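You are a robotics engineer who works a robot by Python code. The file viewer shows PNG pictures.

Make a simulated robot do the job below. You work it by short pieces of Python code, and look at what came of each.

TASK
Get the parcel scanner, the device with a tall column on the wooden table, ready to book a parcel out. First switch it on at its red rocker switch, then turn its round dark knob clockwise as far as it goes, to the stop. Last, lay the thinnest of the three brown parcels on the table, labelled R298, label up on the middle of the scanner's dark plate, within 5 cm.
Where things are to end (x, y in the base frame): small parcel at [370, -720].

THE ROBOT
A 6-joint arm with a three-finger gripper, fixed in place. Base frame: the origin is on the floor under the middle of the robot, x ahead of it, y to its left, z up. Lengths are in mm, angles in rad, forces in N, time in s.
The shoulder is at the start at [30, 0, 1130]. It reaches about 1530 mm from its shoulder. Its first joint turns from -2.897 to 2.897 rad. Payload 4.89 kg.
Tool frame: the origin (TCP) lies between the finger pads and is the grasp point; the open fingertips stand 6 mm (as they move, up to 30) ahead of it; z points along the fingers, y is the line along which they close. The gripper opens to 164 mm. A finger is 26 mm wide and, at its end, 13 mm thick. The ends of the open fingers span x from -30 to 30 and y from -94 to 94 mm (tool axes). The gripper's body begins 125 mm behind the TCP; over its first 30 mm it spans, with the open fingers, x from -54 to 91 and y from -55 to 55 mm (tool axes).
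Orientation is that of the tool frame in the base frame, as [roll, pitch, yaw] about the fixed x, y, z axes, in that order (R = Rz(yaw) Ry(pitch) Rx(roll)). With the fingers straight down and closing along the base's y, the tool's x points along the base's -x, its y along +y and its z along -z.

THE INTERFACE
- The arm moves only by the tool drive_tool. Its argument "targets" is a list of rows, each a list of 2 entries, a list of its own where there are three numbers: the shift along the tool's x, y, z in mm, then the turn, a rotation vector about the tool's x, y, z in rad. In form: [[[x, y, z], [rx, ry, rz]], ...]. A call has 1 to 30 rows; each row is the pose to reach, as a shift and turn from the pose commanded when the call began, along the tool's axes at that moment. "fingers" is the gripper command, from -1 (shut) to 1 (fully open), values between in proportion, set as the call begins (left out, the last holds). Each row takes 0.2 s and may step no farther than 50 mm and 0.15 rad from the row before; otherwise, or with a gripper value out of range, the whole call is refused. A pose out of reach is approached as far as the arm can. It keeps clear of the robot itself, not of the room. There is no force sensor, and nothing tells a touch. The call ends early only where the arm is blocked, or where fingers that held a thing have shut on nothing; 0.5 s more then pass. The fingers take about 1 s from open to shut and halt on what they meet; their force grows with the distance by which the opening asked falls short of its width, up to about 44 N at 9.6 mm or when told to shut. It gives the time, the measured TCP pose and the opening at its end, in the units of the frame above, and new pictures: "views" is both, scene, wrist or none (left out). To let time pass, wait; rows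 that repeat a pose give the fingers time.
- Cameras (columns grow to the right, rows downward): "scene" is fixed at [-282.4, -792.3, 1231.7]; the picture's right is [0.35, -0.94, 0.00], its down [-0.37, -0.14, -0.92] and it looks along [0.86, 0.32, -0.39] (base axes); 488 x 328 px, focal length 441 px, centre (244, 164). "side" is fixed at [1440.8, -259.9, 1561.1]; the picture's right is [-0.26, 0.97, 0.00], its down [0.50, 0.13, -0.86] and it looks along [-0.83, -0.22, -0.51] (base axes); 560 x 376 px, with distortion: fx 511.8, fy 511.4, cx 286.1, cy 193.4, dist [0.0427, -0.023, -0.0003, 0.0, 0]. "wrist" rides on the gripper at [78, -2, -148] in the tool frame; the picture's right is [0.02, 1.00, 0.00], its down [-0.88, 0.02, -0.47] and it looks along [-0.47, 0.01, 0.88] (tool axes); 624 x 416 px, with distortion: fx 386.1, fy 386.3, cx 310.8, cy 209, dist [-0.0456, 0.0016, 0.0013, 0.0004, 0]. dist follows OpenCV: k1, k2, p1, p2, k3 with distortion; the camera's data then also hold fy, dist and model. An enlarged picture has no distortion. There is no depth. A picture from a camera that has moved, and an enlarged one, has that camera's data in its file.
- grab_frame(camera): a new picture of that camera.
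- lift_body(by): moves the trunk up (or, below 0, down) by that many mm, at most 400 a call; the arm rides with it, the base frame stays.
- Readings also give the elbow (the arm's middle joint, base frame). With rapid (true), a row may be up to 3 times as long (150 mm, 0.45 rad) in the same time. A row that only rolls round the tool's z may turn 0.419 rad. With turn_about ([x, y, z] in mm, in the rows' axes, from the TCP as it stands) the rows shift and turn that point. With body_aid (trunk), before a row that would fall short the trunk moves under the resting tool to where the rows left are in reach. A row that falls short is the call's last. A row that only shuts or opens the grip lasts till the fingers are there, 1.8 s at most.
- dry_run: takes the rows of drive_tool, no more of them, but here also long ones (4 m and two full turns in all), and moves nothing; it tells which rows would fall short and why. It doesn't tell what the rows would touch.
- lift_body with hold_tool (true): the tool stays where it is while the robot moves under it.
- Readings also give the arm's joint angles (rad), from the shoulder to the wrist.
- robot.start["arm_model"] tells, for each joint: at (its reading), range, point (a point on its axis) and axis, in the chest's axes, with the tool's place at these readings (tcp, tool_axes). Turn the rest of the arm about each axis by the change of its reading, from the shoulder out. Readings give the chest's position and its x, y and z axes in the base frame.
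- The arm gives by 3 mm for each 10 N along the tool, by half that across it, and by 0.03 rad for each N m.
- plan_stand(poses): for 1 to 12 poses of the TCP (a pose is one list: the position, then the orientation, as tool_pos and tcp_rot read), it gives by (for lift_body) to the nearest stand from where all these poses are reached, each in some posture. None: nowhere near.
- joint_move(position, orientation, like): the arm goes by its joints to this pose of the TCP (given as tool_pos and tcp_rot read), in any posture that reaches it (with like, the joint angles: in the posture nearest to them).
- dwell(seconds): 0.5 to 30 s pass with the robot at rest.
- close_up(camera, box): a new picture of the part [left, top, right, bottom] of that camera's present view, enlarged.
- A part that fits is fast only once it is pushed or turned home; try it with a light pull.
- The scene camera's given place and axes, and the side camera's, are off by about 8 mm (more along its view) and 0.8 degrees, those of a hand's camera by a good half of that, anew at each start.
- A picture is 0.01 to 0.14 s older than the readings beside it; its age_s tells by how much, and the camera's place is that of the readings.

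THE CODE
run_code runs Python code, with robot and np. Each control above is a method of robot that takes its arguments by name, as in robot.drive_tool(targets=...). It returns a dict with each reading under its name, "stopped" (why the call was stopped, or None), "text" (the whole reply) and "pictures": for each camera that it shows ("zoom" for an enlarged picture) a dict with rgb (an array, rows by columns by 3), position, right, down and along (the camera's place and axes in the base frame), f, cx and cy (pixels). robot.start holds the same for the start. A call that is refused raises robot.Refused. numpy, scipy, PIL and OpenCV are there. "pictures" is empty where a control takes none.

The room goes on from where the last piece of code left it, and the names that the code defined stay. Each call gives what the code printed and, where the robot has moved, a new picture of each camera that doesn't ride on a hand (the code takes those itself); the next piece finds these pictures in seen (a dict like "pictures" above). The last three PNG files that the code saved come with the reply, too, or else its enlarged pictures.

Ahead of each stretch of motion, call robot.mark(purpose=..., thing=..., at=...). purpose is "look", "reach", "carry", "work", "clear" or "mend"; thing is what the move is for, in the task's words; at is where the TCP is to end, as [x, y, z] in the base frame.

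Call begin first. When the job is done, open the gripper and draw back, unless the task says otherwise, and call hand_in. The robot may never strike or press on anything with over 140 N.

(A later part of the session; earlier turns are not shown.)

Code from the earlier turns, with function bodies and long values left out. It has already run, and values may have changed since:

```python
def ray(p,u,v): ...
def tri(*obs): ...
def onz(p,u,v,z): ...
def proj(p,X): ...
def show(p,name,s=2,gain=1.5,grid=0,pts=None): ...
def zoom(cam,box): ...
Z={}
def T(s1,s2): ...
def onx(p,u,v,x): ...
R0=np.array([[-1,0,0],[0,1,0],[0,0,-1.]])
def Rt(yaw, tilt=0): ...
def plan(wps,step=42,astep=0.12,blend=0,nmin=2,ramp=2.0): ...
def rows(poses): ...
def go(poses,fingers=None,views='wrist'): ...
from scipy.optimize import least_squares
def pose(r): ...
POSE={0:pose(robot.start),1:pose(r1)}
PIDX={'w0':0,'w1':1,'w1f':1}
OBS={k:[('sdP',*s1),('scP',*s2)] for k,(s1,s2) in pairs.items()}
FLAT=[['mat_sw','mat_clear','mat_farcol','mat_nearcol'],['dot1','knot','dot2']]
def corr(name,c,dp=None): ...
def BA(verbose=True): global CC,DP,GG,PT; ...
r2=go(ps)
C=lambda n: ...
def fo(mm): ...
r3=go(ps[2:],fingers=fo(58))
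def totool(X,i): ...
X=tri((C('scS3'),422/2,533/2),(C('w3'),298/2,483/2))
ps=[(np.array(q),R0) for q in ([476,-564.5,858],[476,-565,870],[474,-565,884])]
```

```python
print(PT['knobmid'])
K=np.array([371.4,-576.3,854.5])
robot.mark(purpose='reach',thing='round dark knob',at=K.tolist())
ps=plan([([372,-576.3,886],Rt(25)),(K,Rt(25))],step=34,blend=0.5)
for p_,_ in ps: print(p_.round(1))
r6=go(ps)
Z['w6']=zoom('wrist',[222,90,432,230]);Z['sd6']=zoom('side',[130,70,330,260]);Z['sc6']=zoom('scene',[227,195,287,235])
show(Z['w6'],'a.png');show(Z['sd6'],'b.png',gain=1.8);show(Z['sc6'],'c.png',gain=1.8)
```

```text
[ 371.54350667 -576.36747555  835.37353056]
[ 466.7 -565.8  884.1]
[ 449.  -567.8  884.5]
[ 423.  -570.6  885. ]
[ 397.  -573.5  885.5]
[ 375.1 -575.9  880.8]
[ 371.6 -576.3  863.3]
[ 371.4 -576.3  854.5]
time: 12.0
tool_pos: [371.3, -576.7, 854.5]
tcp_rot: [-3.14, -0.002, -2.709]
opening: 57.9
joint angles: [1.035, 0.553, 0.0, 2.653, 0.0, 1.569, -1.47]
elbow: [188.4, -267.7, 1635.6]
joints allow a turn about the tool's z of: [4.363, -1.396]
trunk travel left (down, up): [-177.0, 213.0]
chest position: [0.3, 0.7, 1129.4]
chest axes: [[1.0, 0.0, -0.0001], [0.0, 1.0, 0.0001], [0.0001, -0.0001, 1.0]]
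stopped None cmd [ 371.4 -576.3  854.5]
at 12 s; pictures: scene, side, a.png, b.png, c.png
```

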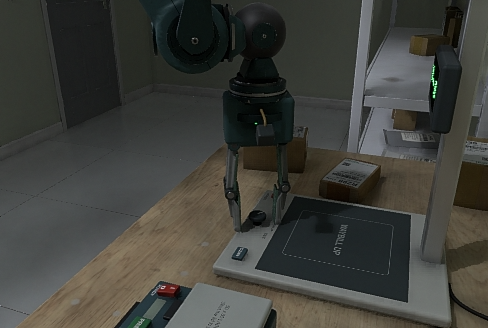

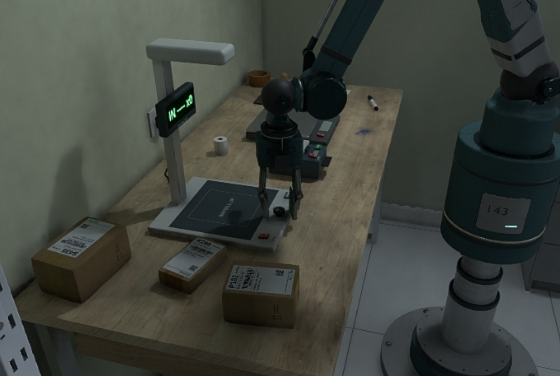

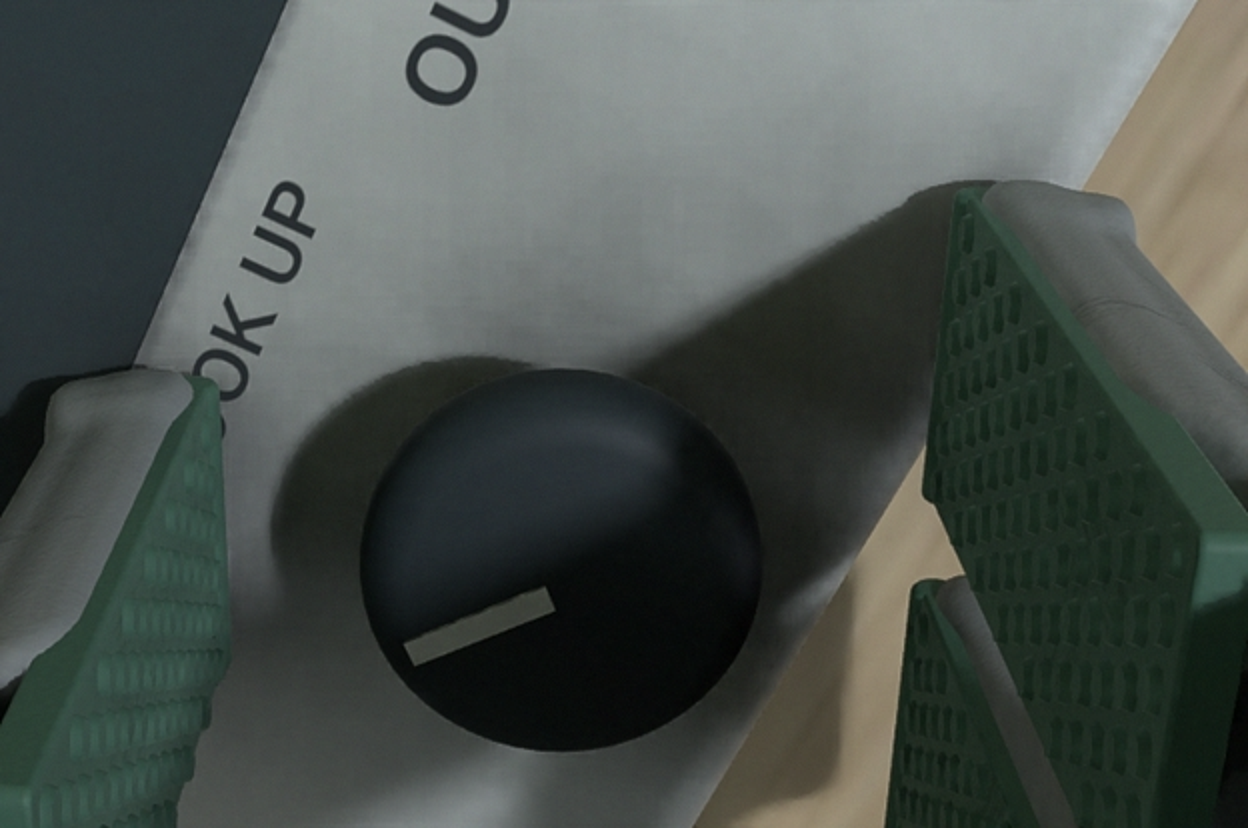

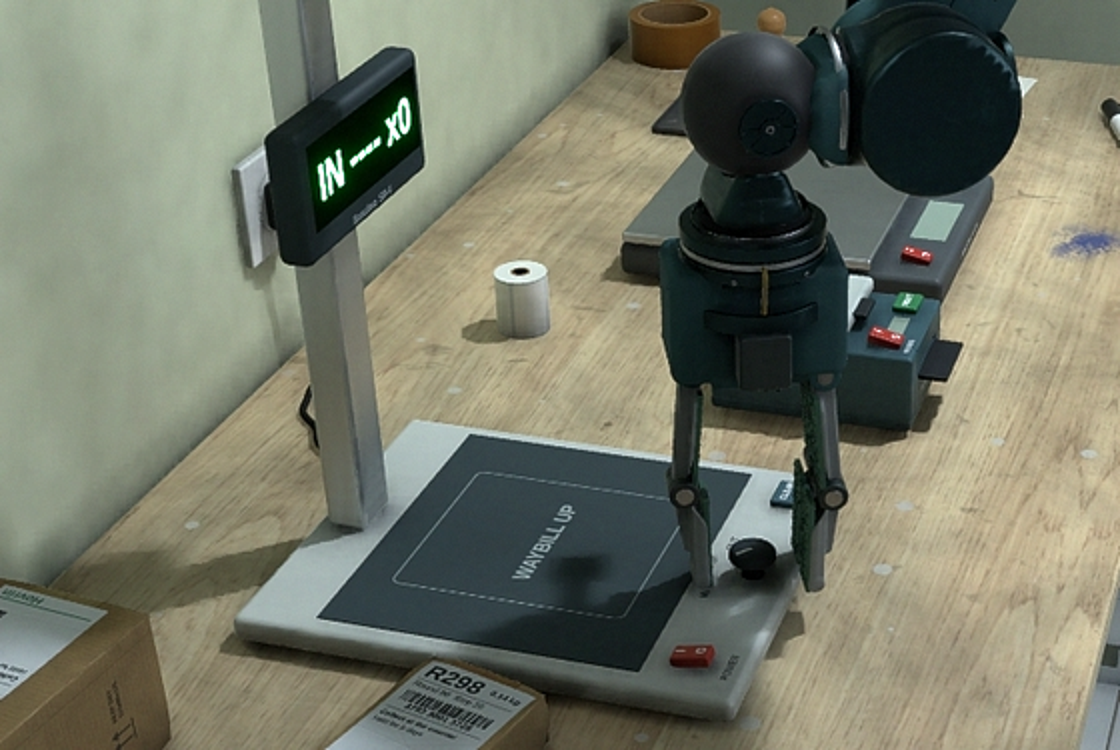

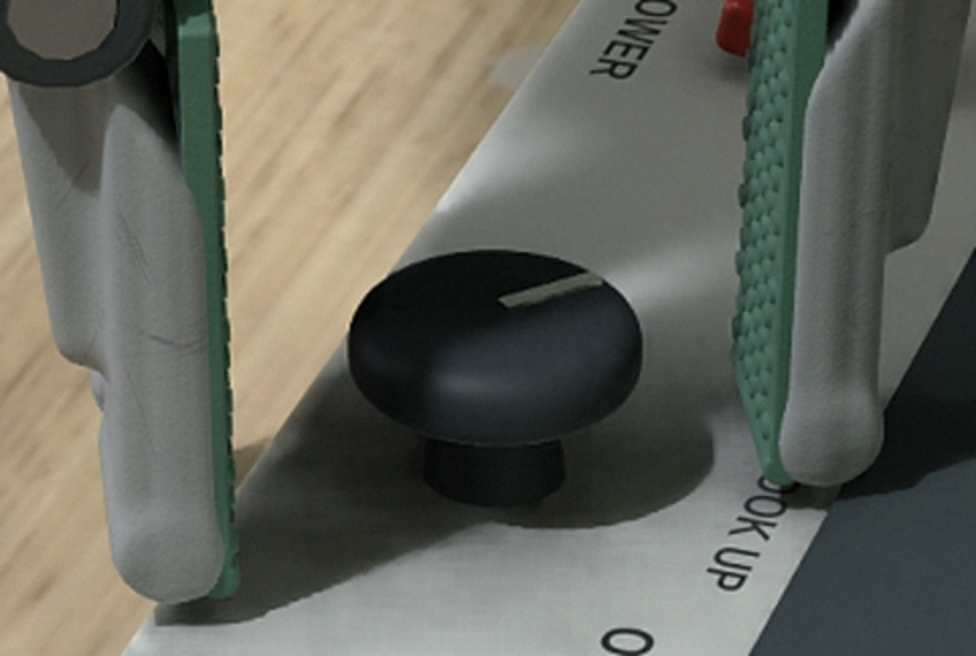

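```python
POSE[6]=pose(r6);PIDX['w6']=6;DP[6]=np.zeros(6)
X=tri((C('w6'),561/2,560/2),(C('sc6'),496/2,346/2));print(X,totool(X[0],6))
def ang(n,a,b,z=840.6):
    m0=onz(C(n),a[0]/2,a[1]/2,z);m1=onz(C(n),b[0]/2,b[1]/2,z);return np.degrees(np.arctan2(*(m1-m0)[[1,0]])).round(1),m0
print(ang('w6',(550,598),(409,656)))
K=np.array([371.4,-576.3,856.2])
robot.mark(purpose='work',thing='round dark knob',at=K.tolist())
r7=go([(K,Rt(25))],fingers=fo(26),views=None)
if 26.5<r7['opening']<34:
    ps=plan([(K,Rt(-80))],astep=0.2)
    r8=go(ps)
    Z['w8']=zoom('wrist',[192,100,462,280]);Z['sd8']=zoom('side',[130,70,330,260]);Z['sc8']=zoom('scene',[227,195,287,235])
    show(Z['w8'],'a.png',gain=2);show(Z['sd8'],'b.png',gain=1.8);show(Z['sc8'],'c.png',gain=1.8)
```

```text
(array([ 369.5, -576.8,  837. ]), [0.4, 0.4]) [ 1.6  0.7 17.5]
(np.float64(-39.3), array([ 371.2, -576.4,  840.6]))
time: 12.8
tool_pos: [371.7, -576.5, 856.3]
tcp_rot: [-3.139, -0.004, -2.709]
opening: 31.2
joint angles: [1.035, 0.55, 0.0, 2.648, -0.002, 1.567, -1.468]
elbow: [188.7, -266.9, 1634.1]
joints allow a turn about the tool's z of: [4.363, -1.396]
trunk travel left (down, up): [-177.0, 213.0]
chest position: [0.2, 0.7, 1129.4]
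chest axes: [[1.0, 0.0, 0.0], [0.0, 1.0, 0.0001], [0.0, -0.0001, 1.0]]
stopped None cmd [ 371.4 -576.3  856.2]
time: 15.6
tool_pos: [369.9, -579.1, 856.3]
tcp_rot: [-3.135, 0.005, 1.753]
opening: 31.1
joint angles: [1.037, 0.552, 0.0, 2.646, -0.007, 1.571, 0.351]
elbow: [187.6, -267.6, 1635.0]
joints allow a turn about the tool's z of: [2.618, -3.316]
trunk travel left (down, up): [-177.0, 213.0]
chest position: [-0.0, 0.5, 1129.4]
chest axes: [[1.0, 0.0, 0.0002], [0.0, 1.0, 0.0003], [-0.0002, -0.0003, 1.0]]
stopped None cmd [ 371.4 -576.3  856.2]
at 16 s; pictures: scene, side, a.png, b.png, c.png
```

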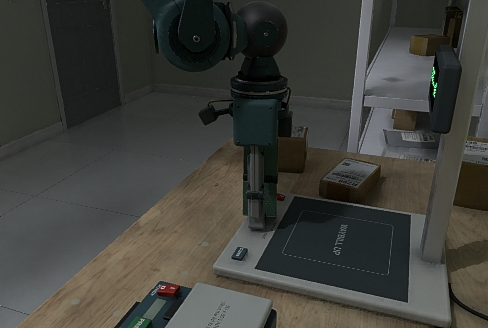

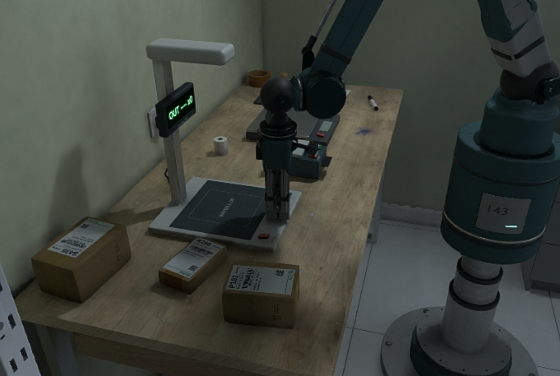

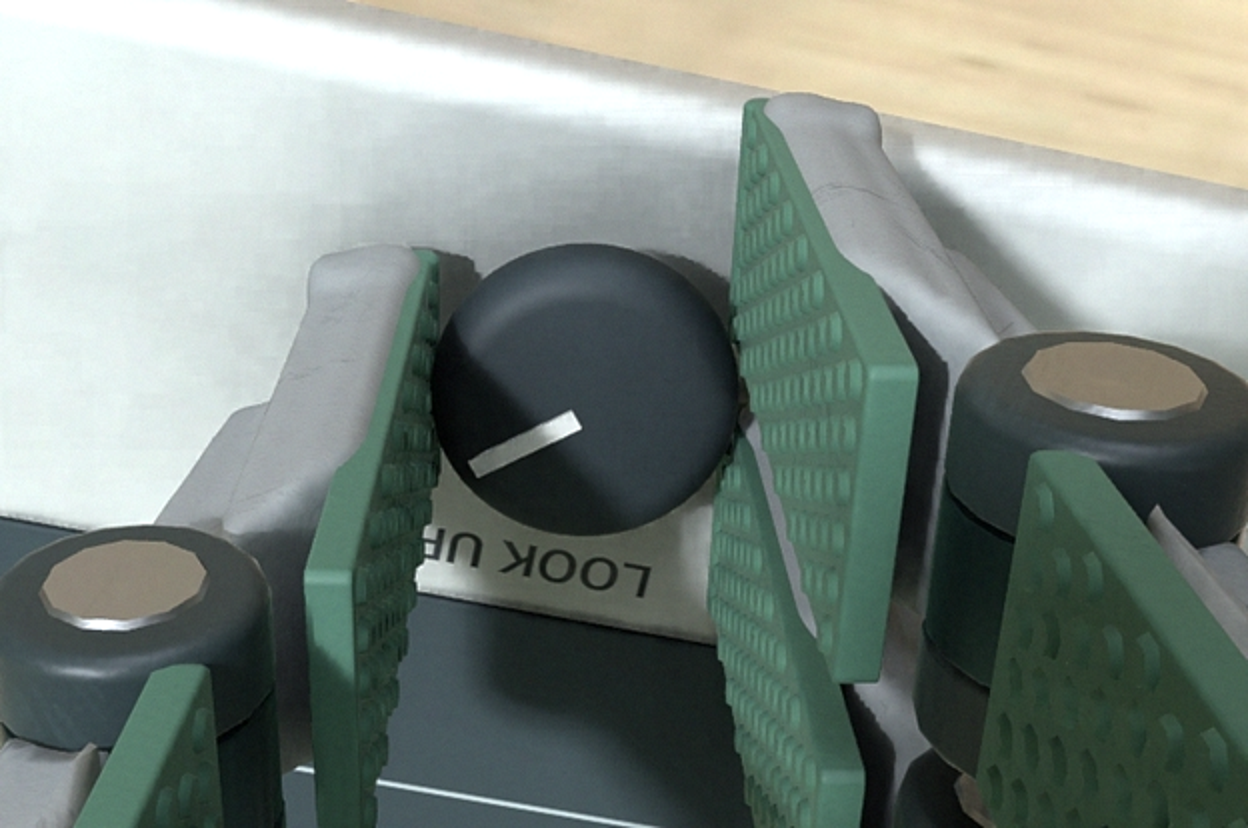

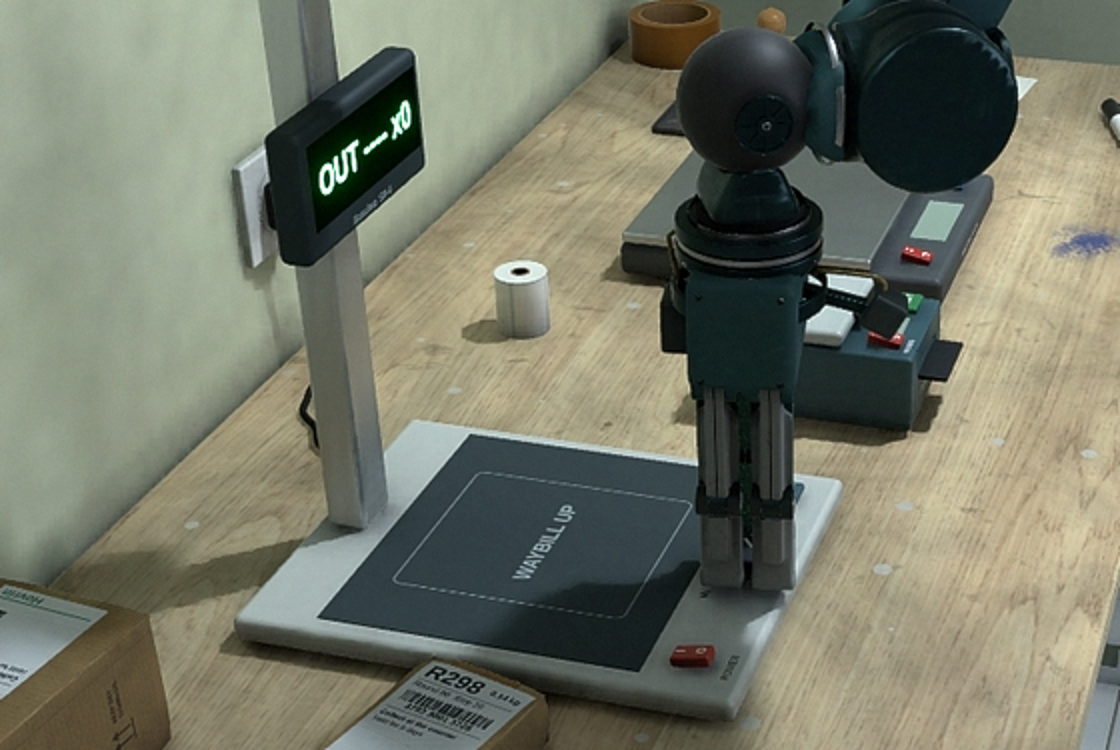

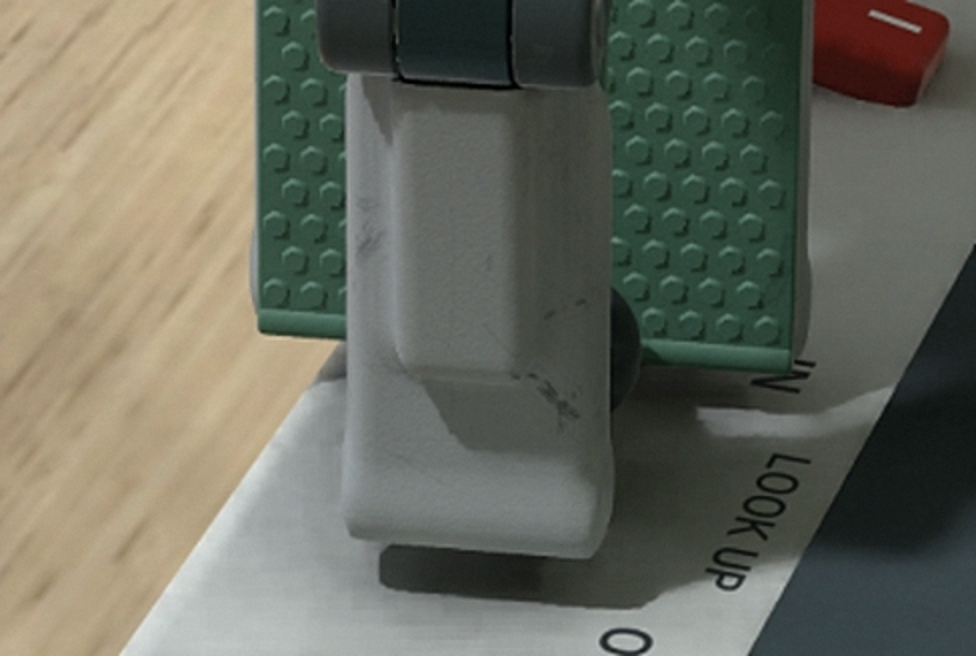

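```python
POSE[8]=pose(r8);PIDX['w8']=8;DP[8]=np.zeros(6)
print(ang('w8',(577,419),(473,469)))
L=np.array([PT['lab%d'%i] for i in (1,2,3,4)]);print(L.mean(0));d=(L[2]+L[3]-L[0]-L[1])/2;print(np.degrees(np.arctan2(d[1],d[0])),np.linalg.norm(d))
for n,(u,v,z) in {'t4':(86,234,836),'t3':(227,291,836),'t2':(403,124,833),'t1':(265,80,833),'b4':(93,291,798.3),'b3':(228,347,798.3),'b2':(407,177,798.3),'P161 top a':(437,190,883),'P161 top b':(386,334,883)}.items(): print(n,onz(C('sdR'),u,v,z))
for n,(u,v,z) in {'b1':(196,438,798.3),'b2':(460,495,798.3),'t1':(133,506,834)}.items(): print(n,onz(C('w2f'),u,v,z))
Z['sdB']=zoom('side',[20,200,245,350]);show(Z['sdB'],'a.png',gain=2)
print('plate',np.mean([PT[k] for k in FLAT[0]],0))
p=C('sdH')
for n,(u,v,x) in {'head_bottom_front_near':(630,158,406),'head_top_front_far':(672,75,336),'scr_bot_near':(410,442,461),'scr_top_near':(388,310,461)}.items(): print(n,onx(p,u/2,v/2,x))
```

```text
(np.float64(-140.1), array([ 369.6, -580.5,  840.6]))
[ 612.88656015 -707.7012525   836.41718846]
-13.427690702998634 129.31380063669945
t4 [ 677.5 -764.3  836. ]
t3 [ 696.8 -682.7  836. ]
t2 [ 552.1 -653.1  833. ]
t1 [ 536.1 -736.   833. ]
b4 [ 675.1 -767.   798.3]
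b3 [ 693.8 -687.5  798.3]
b2 [ 551.1 -653.5  798.3]
P161 top a [ 656.1 -592.9  883. ]
P161 top b [ 752.5 -579.4  883. ]
b1 [ 760.5 -700.5  798.3]
b2 [ 856.  -442.2  798.3]
t1 [ 808.4 -754.2  834. ]
plate [ 371.4784669  -723.55484167  819.55008047]
head_bottom_front_near [ 406.  -693.7 1221.6]
head_top_front_far [ 336.  -693.4 1250.4]
scr_bot_near [ 461.  -823.6 1054.5]
scr_top_near [ 461.  -826.9 1137.5]
at 16 s; pictures: a.png
```

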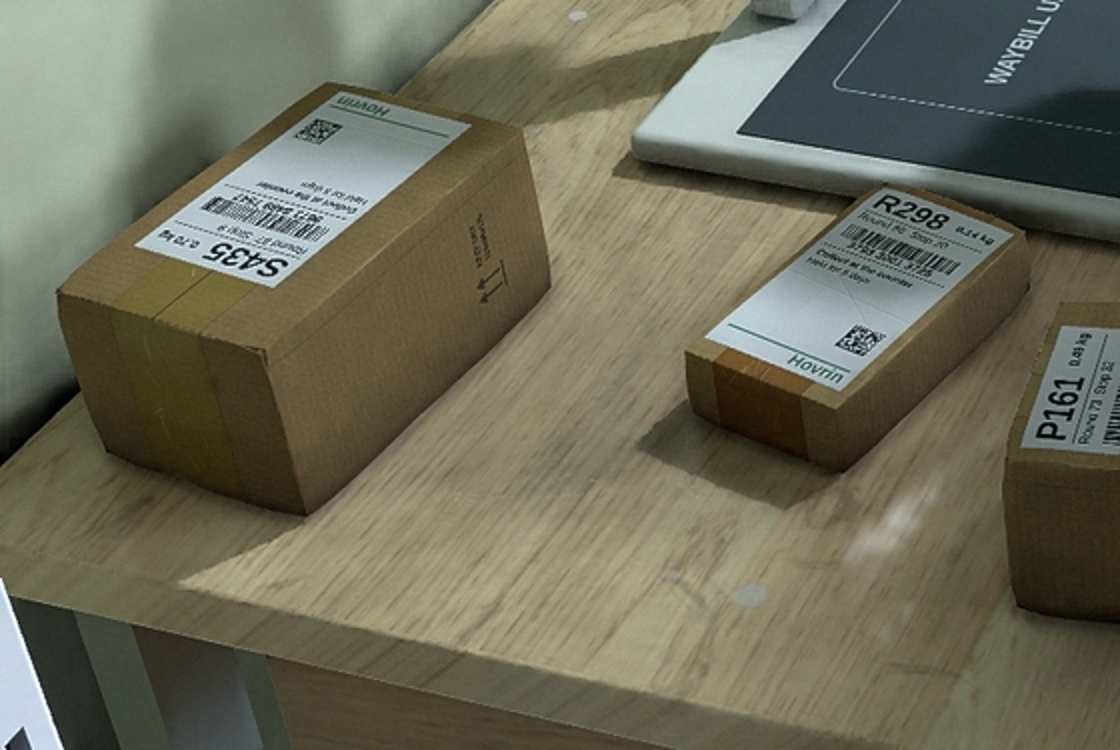

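```python
Z['sdF']=robot.start['pictures']['side'];Z['sdL']=zoom('side',[220,0,400,120]);show(Z['sdL'],'a.png',gain=3)
Z['scL']=zoom('scene',[150,0,330,120]);show(Z['scL'],'b.png',gain=3)
def frame(p,R):
    b=p-297*R[:,2];er=b-[30,0,0];er[2]=0;er/=np.linalg.norm(er);return b,np.array([er,np.cross([0,0,1],er),[0,0,1]]).T
ob=[(1,282,40),(2,279,62),(3,309,33),(6,305,48)]
def f(x):
    r=[]
    for i,u,v in ob:
        b,F=frame(*POSE[i]);r.extend(proj(C('sdF'),b+F@x)-[u,v])
    b,F=frame(*POSE[0]);r.append(proj(C('sdF'),b+F@(x*[1,1,0.5]))[0]-449)
    return r
s=least_squares(f,[-100,-60,100]);print(s.x,s.fun);LEV=s.x
Rg=Rt(-13.4,20);ul=np.array([np.cos(np.radians(-13.4)),np.sin(np.radians(-13.4)),0])
G=np.array([613,-707.7,838.5])-5*ul
Rp=Rt(-90,20);Pp=np.array([371,-722+5,838.5+21.3])
for t in np.linspace(0,1,9):
    p_=G+(Pp-G)*t;p_[2]=895;b,F=frame(p_,Rt(-13.4-76.6*t,20));print(round(t,2),'ball',b.round(),'lever',(b+F@LEV).round())
```

```text
[-63.87587497   2.11242066 100.86413922] [ 0.31110059 -1.66520312  0.22374557  1.7404111  -1.59683826 -1.54374592
  1.20192015  1.57983504 -0.1602457 ]
0.0 ball [ 509. -683. 1174.] lever [ 474. -630. 1275.]
0.12 ball [ 485. -668. 1174.] lever [ 451. -614. 1275.]
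0.25 ball [ 463. -655. 1174.] lever [ 430. -600. 1275.]
0.38 ball [ 444. -642. 1174.] lever [ 411. -587. 1275.]
0.5 ball [ 427. -632. 1174.] lever [ 394. -577. 1275.]
0.62 ball [ 411. -624. 1174.] lever [ 380. -568. 1275.]
0.75 ball [ 397. -618. 1174.] lever [ 366. -562. 1275.]
0.88 ball [ 384. -616. 1174.] lever [ 354. -559. 1275.]
1.0 ball [ 371. -615. 1174.] lever [ 342. -559. 1275.]
at 16 s; pictures: a.png, b.png
```

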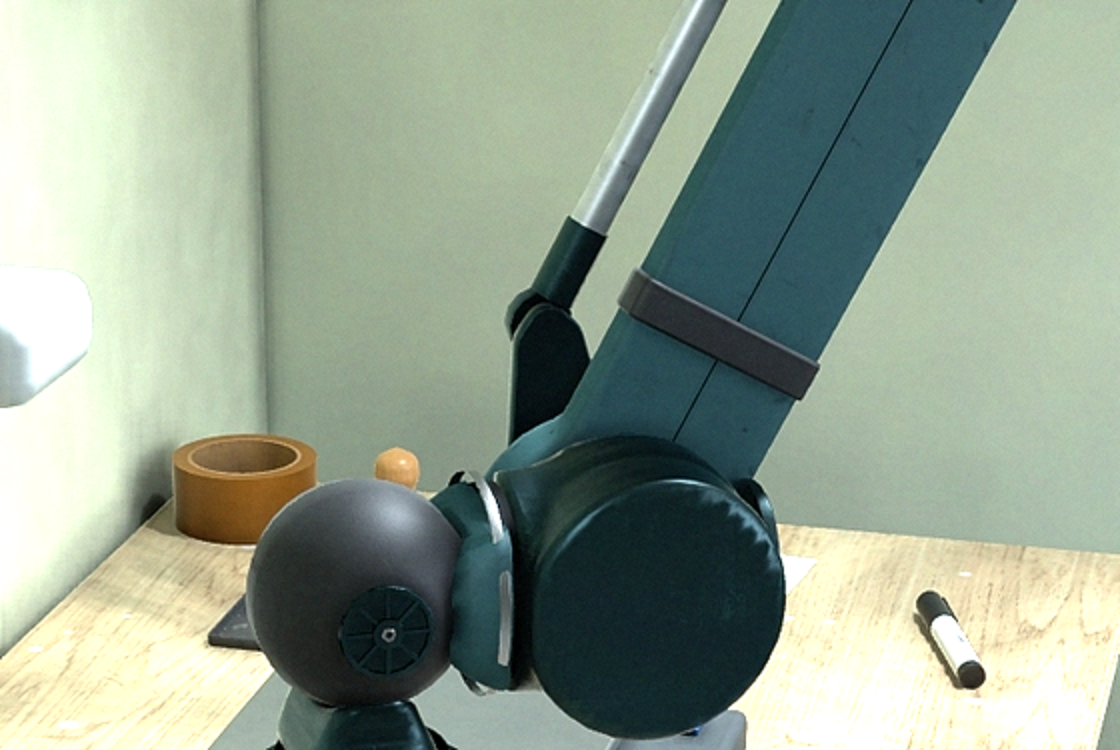

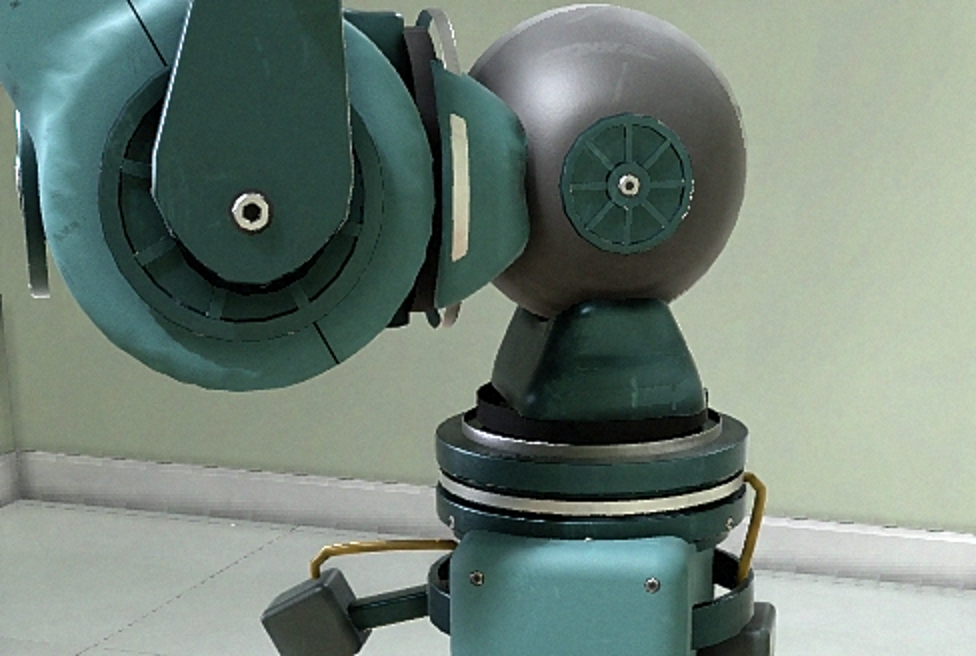

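```python
b,F=frame(*POSE[8])
def onplane(p,u,v,p0,n):
    o,d=ray(p,u/2,v/2);return o+d*((p0-o)@n)/(d@n)
for e in (-50,-60,-70,-80,-90):
    q=lambda n,u,v:(F.T@(onplane(C(n),u,v,b+e*F[:,1],F[:,1])-b)).round()
    print(e,'bolt',q('scL',251,212),'edge',q('scL',351,200),q('scL',344,0),'| side: top',q('sdL',530,313),'front',q('sdL',505,318),'plate edge',q('sdL',510,440),'rod',q('sdL',705,0))
```

```text
-50 bolt [-97. -50.  -3.] edge [-72. -50.  -1.] [-72. -50.  46.] | side: top [-79. -50.  83.] front [-69. -50.  81.] plate edge [-72. -50.  35.] rod [-143.  -50.  191.]
-60 bolt [-98. -60.  -2.] edge [-73. -60.   0.] [-73. -60.  46.] | side: top [-82. -60.  80.] front [-72. -60.  79.] plate edge [-75. -60.  31.] rod [-146.  -60.  190.]
-70 bolt [-98. -70.  -1.] edge [-74. -70.   1.] [-74. -70.  47.] | side: top [-85. -70.  77.] front [-75. -70.  76.] plate edge [-78. -70.  28.] rod [-150.  -70.  188.]
-80 bolt [-99. -80.   1.] edge [-75. -80.   3.] [-75. -80.  47.] | side: top [-88. -80.  74.] front [-78. -80.  73.] plate edge [-81. -80.  25.] rod [-154.  -80.  186.]
-90 bolt [-100.  -90.    2.] edge [-76. -90.   4.] [-76. -90.  48.] | side: top [-91. -90.  71.] front [-81. -90.  70.] plate edge [-84. -90.  21.] rod [-157.  -90.  184.]
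at 16 s; pictures: none, as the robot has not moved
```

```python
def dbox(X,lo,hi): return np.linalg.norm(np.maximum(0,np.maximum(np.array(lo)-X,X-np.array(hi))),axis=-1).min()
HEAD=([336,-880,1221],[406,-693,1255])
lev=np.array([[-69,e,z] for e in(-50,-72) for z in np.linspace(0,95,8)]+[[-75-65*t,e,85+110*t] for e in(-50,-72) for t in np.linspace(0,1,6)])
def clear(ps):
    for p_,R in ps:
        b,F=frame(p_,R);print(p_.round(),'ball',round(dbox(b[None],*HEAD)-43),'lever',round(dbox(b+lev@F.T,*HEAD)))
Rg=Rt(-13.4,15);G=np.array([613,-707.7,838.])-4*ul
psG=plan([([376,-578,905],Rt(-78)),([520,-635,912],Rt(-35,8)),(G-65*Rg[:,2],Rg),(G,Rg)],step=40,astep=0.135,blend=0.7)
clear(psG);print(robot.dry_run(targets=rows(psG))['text'])
```

```text
[ 372. -577.  867.] ball 87 lever 152
[ 376. -578.  890.] ball 77 lever 149
[ 393. -585.  906.] ball 71 lever 140
[ 417. -594.  907.] ball 66 lever 129
[ 442. -604.  908.] ball 64 lever 120
[ 466. -614.  909.] ball 64 lever 113
[ 490. -623.  911.] ball 66 lever 105
[ 515. -634.  911.] ball 70 lever 95
[ 539. -653.  909.] ball 68 lever 77
[ 563. -675.  905.] ball 66 lever 54
[ 585. -695.  899.] ball 72 lever 33
[ 600. -705.  874.] ball 91 lever 29
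[ 606. -706.  848.] ball 109 lever 32
[ 609. -707.  838.] ball 117 lever 34
every row is in reach
at 16 s; pictures: scene, side
```

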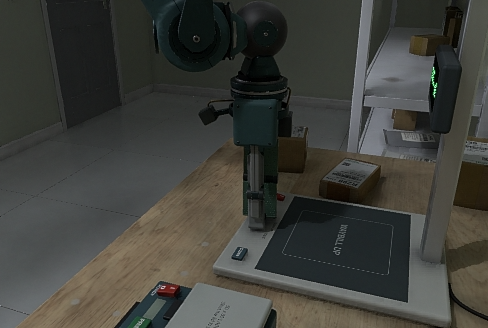

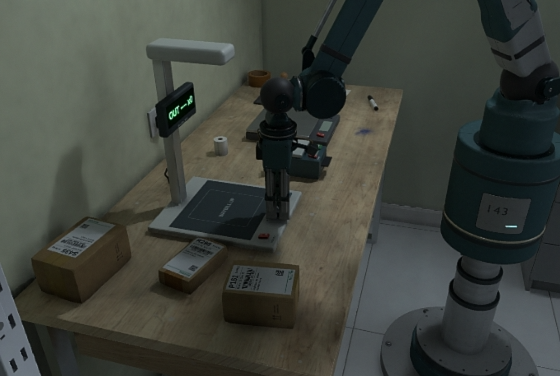

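```python
TILT=14
Rg=Rt(-13.4,TILT);G=np.array([613,-707.7,837.5])-3.5*ul
robot.mark(purpose='clear',thing='round dark knob',at=K.tolist())
go([(K,Rt(-80))],fingers=fo(56),views=None)
psG=plan([([376,-578,905],Rt(-78)),([520,-645,908],Rt(-35,8)),(G+[-3,1,62],Rg),(G,Rg)],step=38,astep=0.135,blend=0.7)
robot.mark(purpose='reach',thing='small parcel R298',at=G.tolist())
r9=go(psG,fingers=fo(116))
Z['w9f']=r9['pictures']['wrist'];Z['sd9']=zoom('side',[130,180,310,300]);Z['sc9']=zoom('scene',[235,125,400,235])
show(Z['w9f'],'a.png');show(Z['sd9'],'b.png',gain=1.8);show(Z['sc9'],'c.png',gain=1.8)
```

```text
time: 16.5
tool_pos: [371.2, -575.7, 856.3]
tcp_rot: [3.139, 0.002, 1.745]
opening: 55.7
joint angles: [1.035, 0.55, 0.0, 2.648, 0.0, 1.569, 0.361]
elbow: [188.6, -267.7, 1633.1]
joints allow a turn about the tool's z of: [2.618, -3.316]
trunk travel left (down, up): [-177.0, 213.0]
chest position: [0.2, 0.8, 1129.4]
chest axes: [[1.0, 0.0, 0.0], [0.0, 1.0, 0.0001], [0.0, -0.0001, 1.0]]
stopped None cmd [ 371.4 -576.3  856.2]
time: 19.8
tool_pos: [608.9, -707.0, 837.5]
tcp_rot: [3.139, 0.247, 2.907]
opening: 116.1
joint angles: [0.934, 0.777, 0.0, 2.464, 0.161, 1.386, -0.714]
elbow: [277.0, -334.7, 1552.4]
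joints allow a turn about the tool's z of: [3.665, -2.269]
trunk travel left (down, up): [-177.0, 213.0]
chest position: [0.1, 0.8, 1129.5]
chest axes: [[1.0, 0.0, 0.0], [0.0, 1.0, 0.0], [0.0, 0.0, 1.0]]
stopped None cmd [ 609.6 -706.9  837.5]
at 20 s; pictures: scene, side, a.png, b.png, c.png
```

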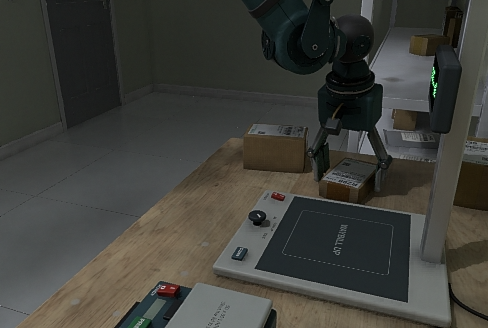

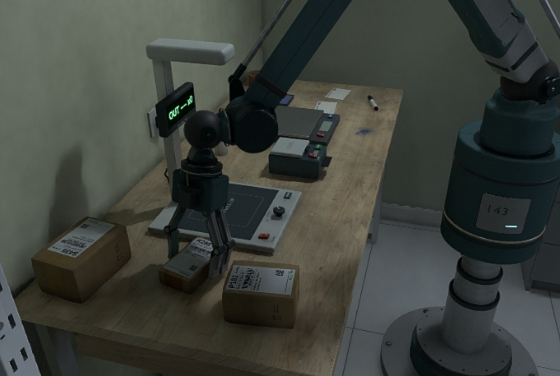

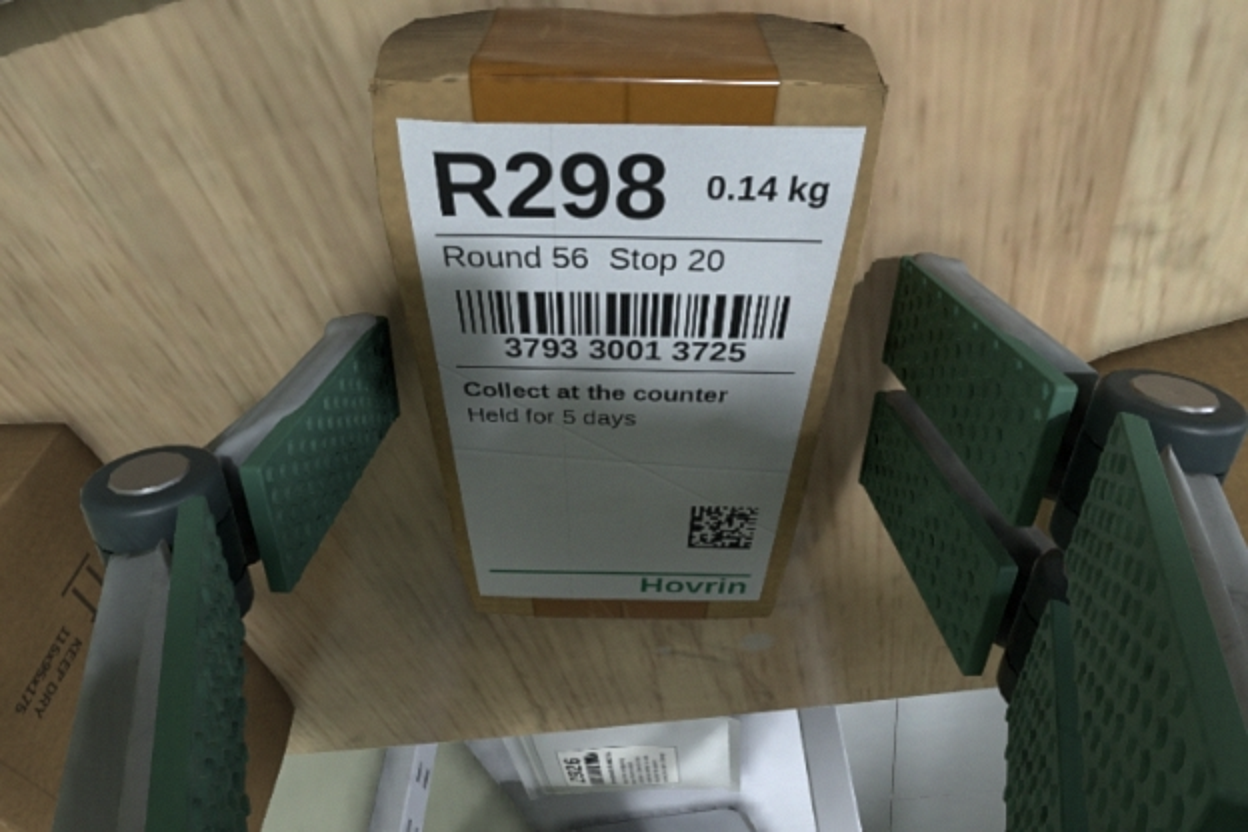

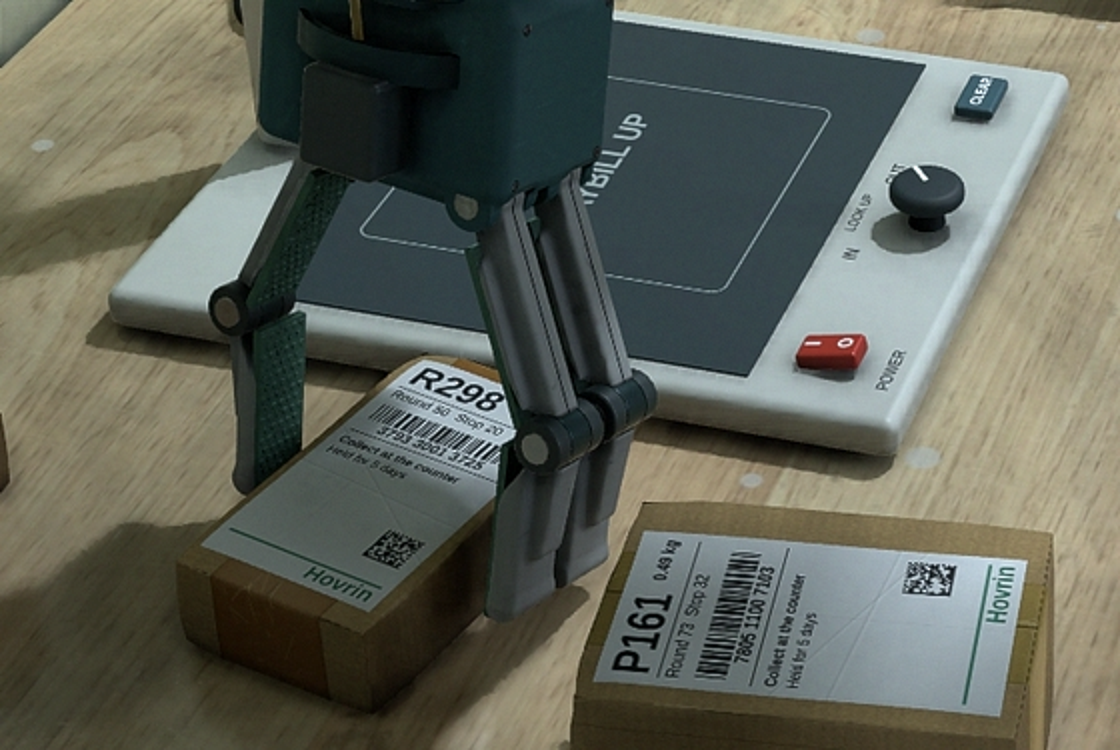

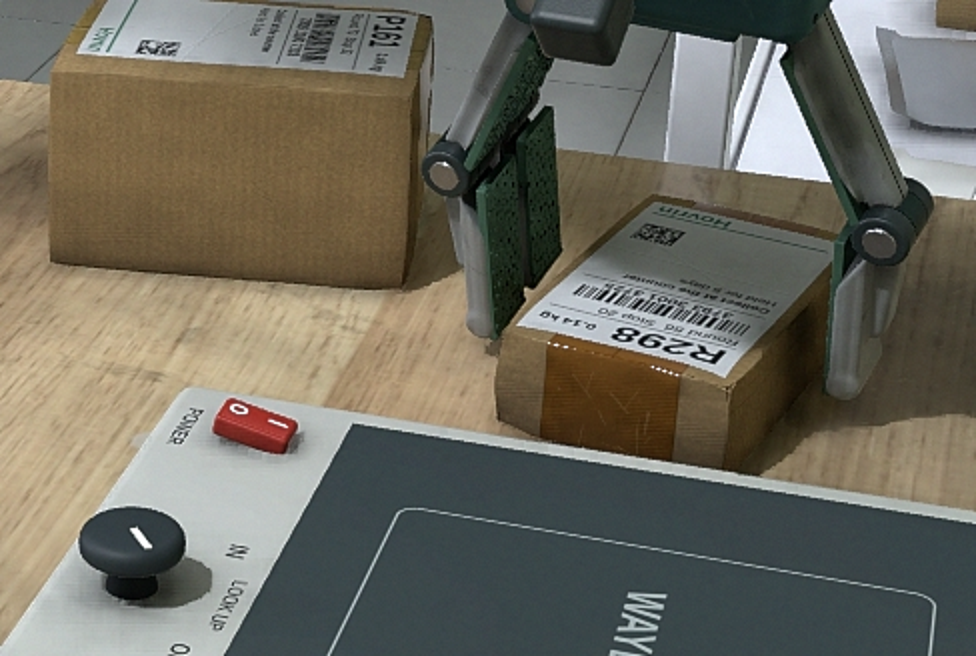

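```python
Z['sdK9']=zoom('side',[255,195,305,229]);show(Z['sdK9'],'k.png')
G=G+[0,0,1]
robot.mark(purpose='reach',thing='small parcel R298',at=G.tolist())
r10=go([(G,Rg)],fingers=fo(78))
Rp=Rt(-90,TILT);Pp=np.array([371,-722+3.5,G[2]+21.3])
psC=plan([(G+[-2,6,58],Rg),([490,-688,897],Rt(-52,TILT)),(Pp+[2,6,30],Rp),(Pp+[0,0,8],Rp)],step=36,astep=0.135,blend=0.6)
clear(psC);print(robot.dry_run(targets=rows(psC))['text'])
show(r10['pictures']['wrist'],'a.png')
```

```text
time: 20.6
tool_pos: [609.6, -706.8, 839.0]
tcp_rot: [3.141, 0.245, 2.907]
opening: 86.5
joint angles: [0.934, 0.775, 0.0, 2.464, 0.159, 1.384, -0.714]
elbow: [277.4, -333.6, 1556.2]
joints allow a turn about the tool's z of: [3.665, -2.269]
trunk travel left (down, up): [-177.0, 213.0]
chest position: [0.2, 0.8, 1129.4]
chest axes: [[1.0, 0.0, 0.0], [0.0, 1.0, 0.0], [0.0, 0.0, 1.0]]
stopped None cmd [ 609.6 -706.9  838.5]
[ 609. -706.  848.] ball 115 lever 38
[ 608. -704.  871.] ball 103 lever 38
[ 601. -700.  894.] ball 89 lever 37
[ 580. -698.  897.] ball 73 lever 37
[ 558. -695.  897.] ball 59 lever 48
[ 536. -693.  897.] ball 49 lever 59
[ 514. -691.  897.] ball 42 lever 69
[ 491. -689.  897.] ball 38 lever 78
[ 469. -692.  896.] ball 34 lever 82
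[ 447. -697.  894.] ball 31 lever 84
[ 424. -702.  893.] ball 29 lever 88
[ 402. -706.  892.] ball 28 lever 92
[ 380. -711.  888.] ball 26 lever 97
[ 372. -716.  877.] ball 31 lever 95
[ 371. -718.  868.] ball 37 lever 94
every row is in reach
at 21 s; pictures: scene, side, k.png, a.png
```

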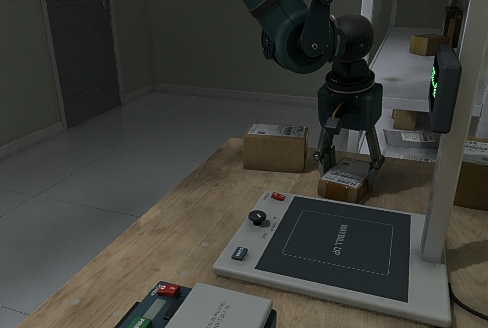

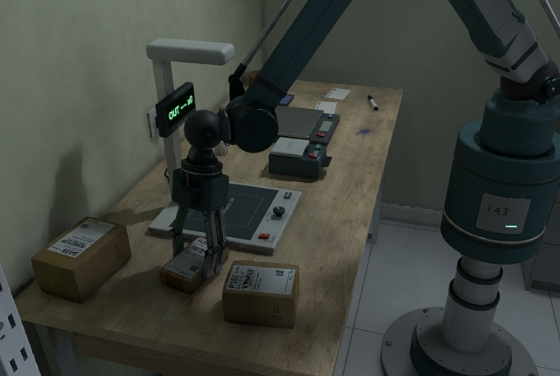

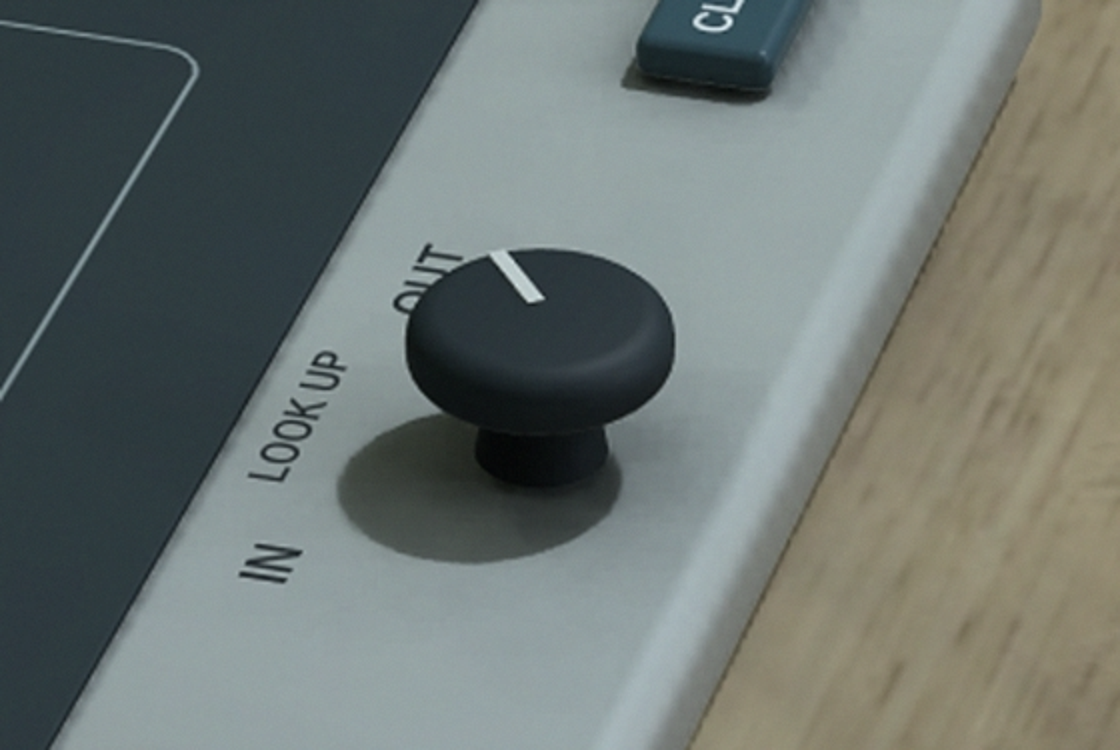

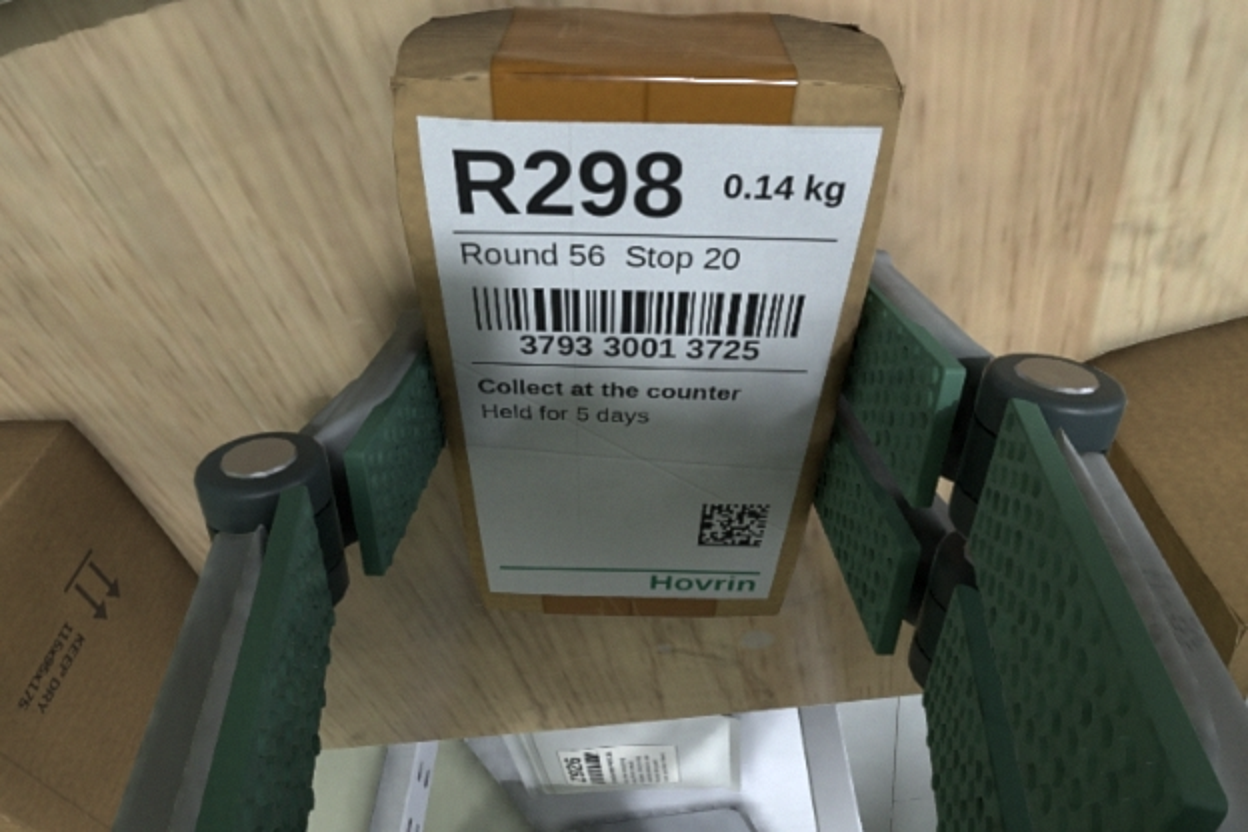

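```python
print('knob',ang('sdK9',(537,300),(496,253)))
Pp=np.array([371,-718.5,859.3])
psC=plan([(G+[-2,6,55],Rg),([490,-688,893],Rt(-52,TILT)),(Pp+[2,8,27],Rp),(Pp+[0,0,5],Rp)],step=36,astep=0.135,blend=0.6)+[(Pp,Rp)]
robot.mark(purpose='carry',thing='small parcel R298',at=Pp.tolist())
r11=go(psC)
Z['w11f']=r11['pictures']['wrist'];Z['sd11']=zoom('side',[160,165,280,245]);Z['sc11']=zoom('scene',[260,185,410,285])
show(Z['w11f'],'a.png');show(Z['sd11'],'b.png',gain=1.8);show(Z['sc11'],'c.png',gain=1.8)
```

```text
knob (np.float64(-138.5), array([ 370.8, -576.7,  840.6]))
time: 24.3
tool_pos: [372.1, -717.5, 861.3]
tcp_rot: [-3.14, 0.247, 1.573]
opening: 86.5
joint angles: [1.086, 0.616, 0.0, 2.585, -0.117, 1.354, 0.497]
elbow: [187.3, -305.7, 1613.6]
joints allow a turn about the tool's z of: [2.443, -3.491]
trunk travel left (down, up): [-177.0, 213.0]
chest position: [0.2, 0.8, 1129.5]
chest axes: [[1.0, 0.0, 0.0], [0.0, 1.0, 0.0], [0.0, 0.0, 1.0]]
stopped None cmd [ 371.  -718.5  859.3]
at 24 s; pictures: scene, side, a.png, b.png, c.png
```

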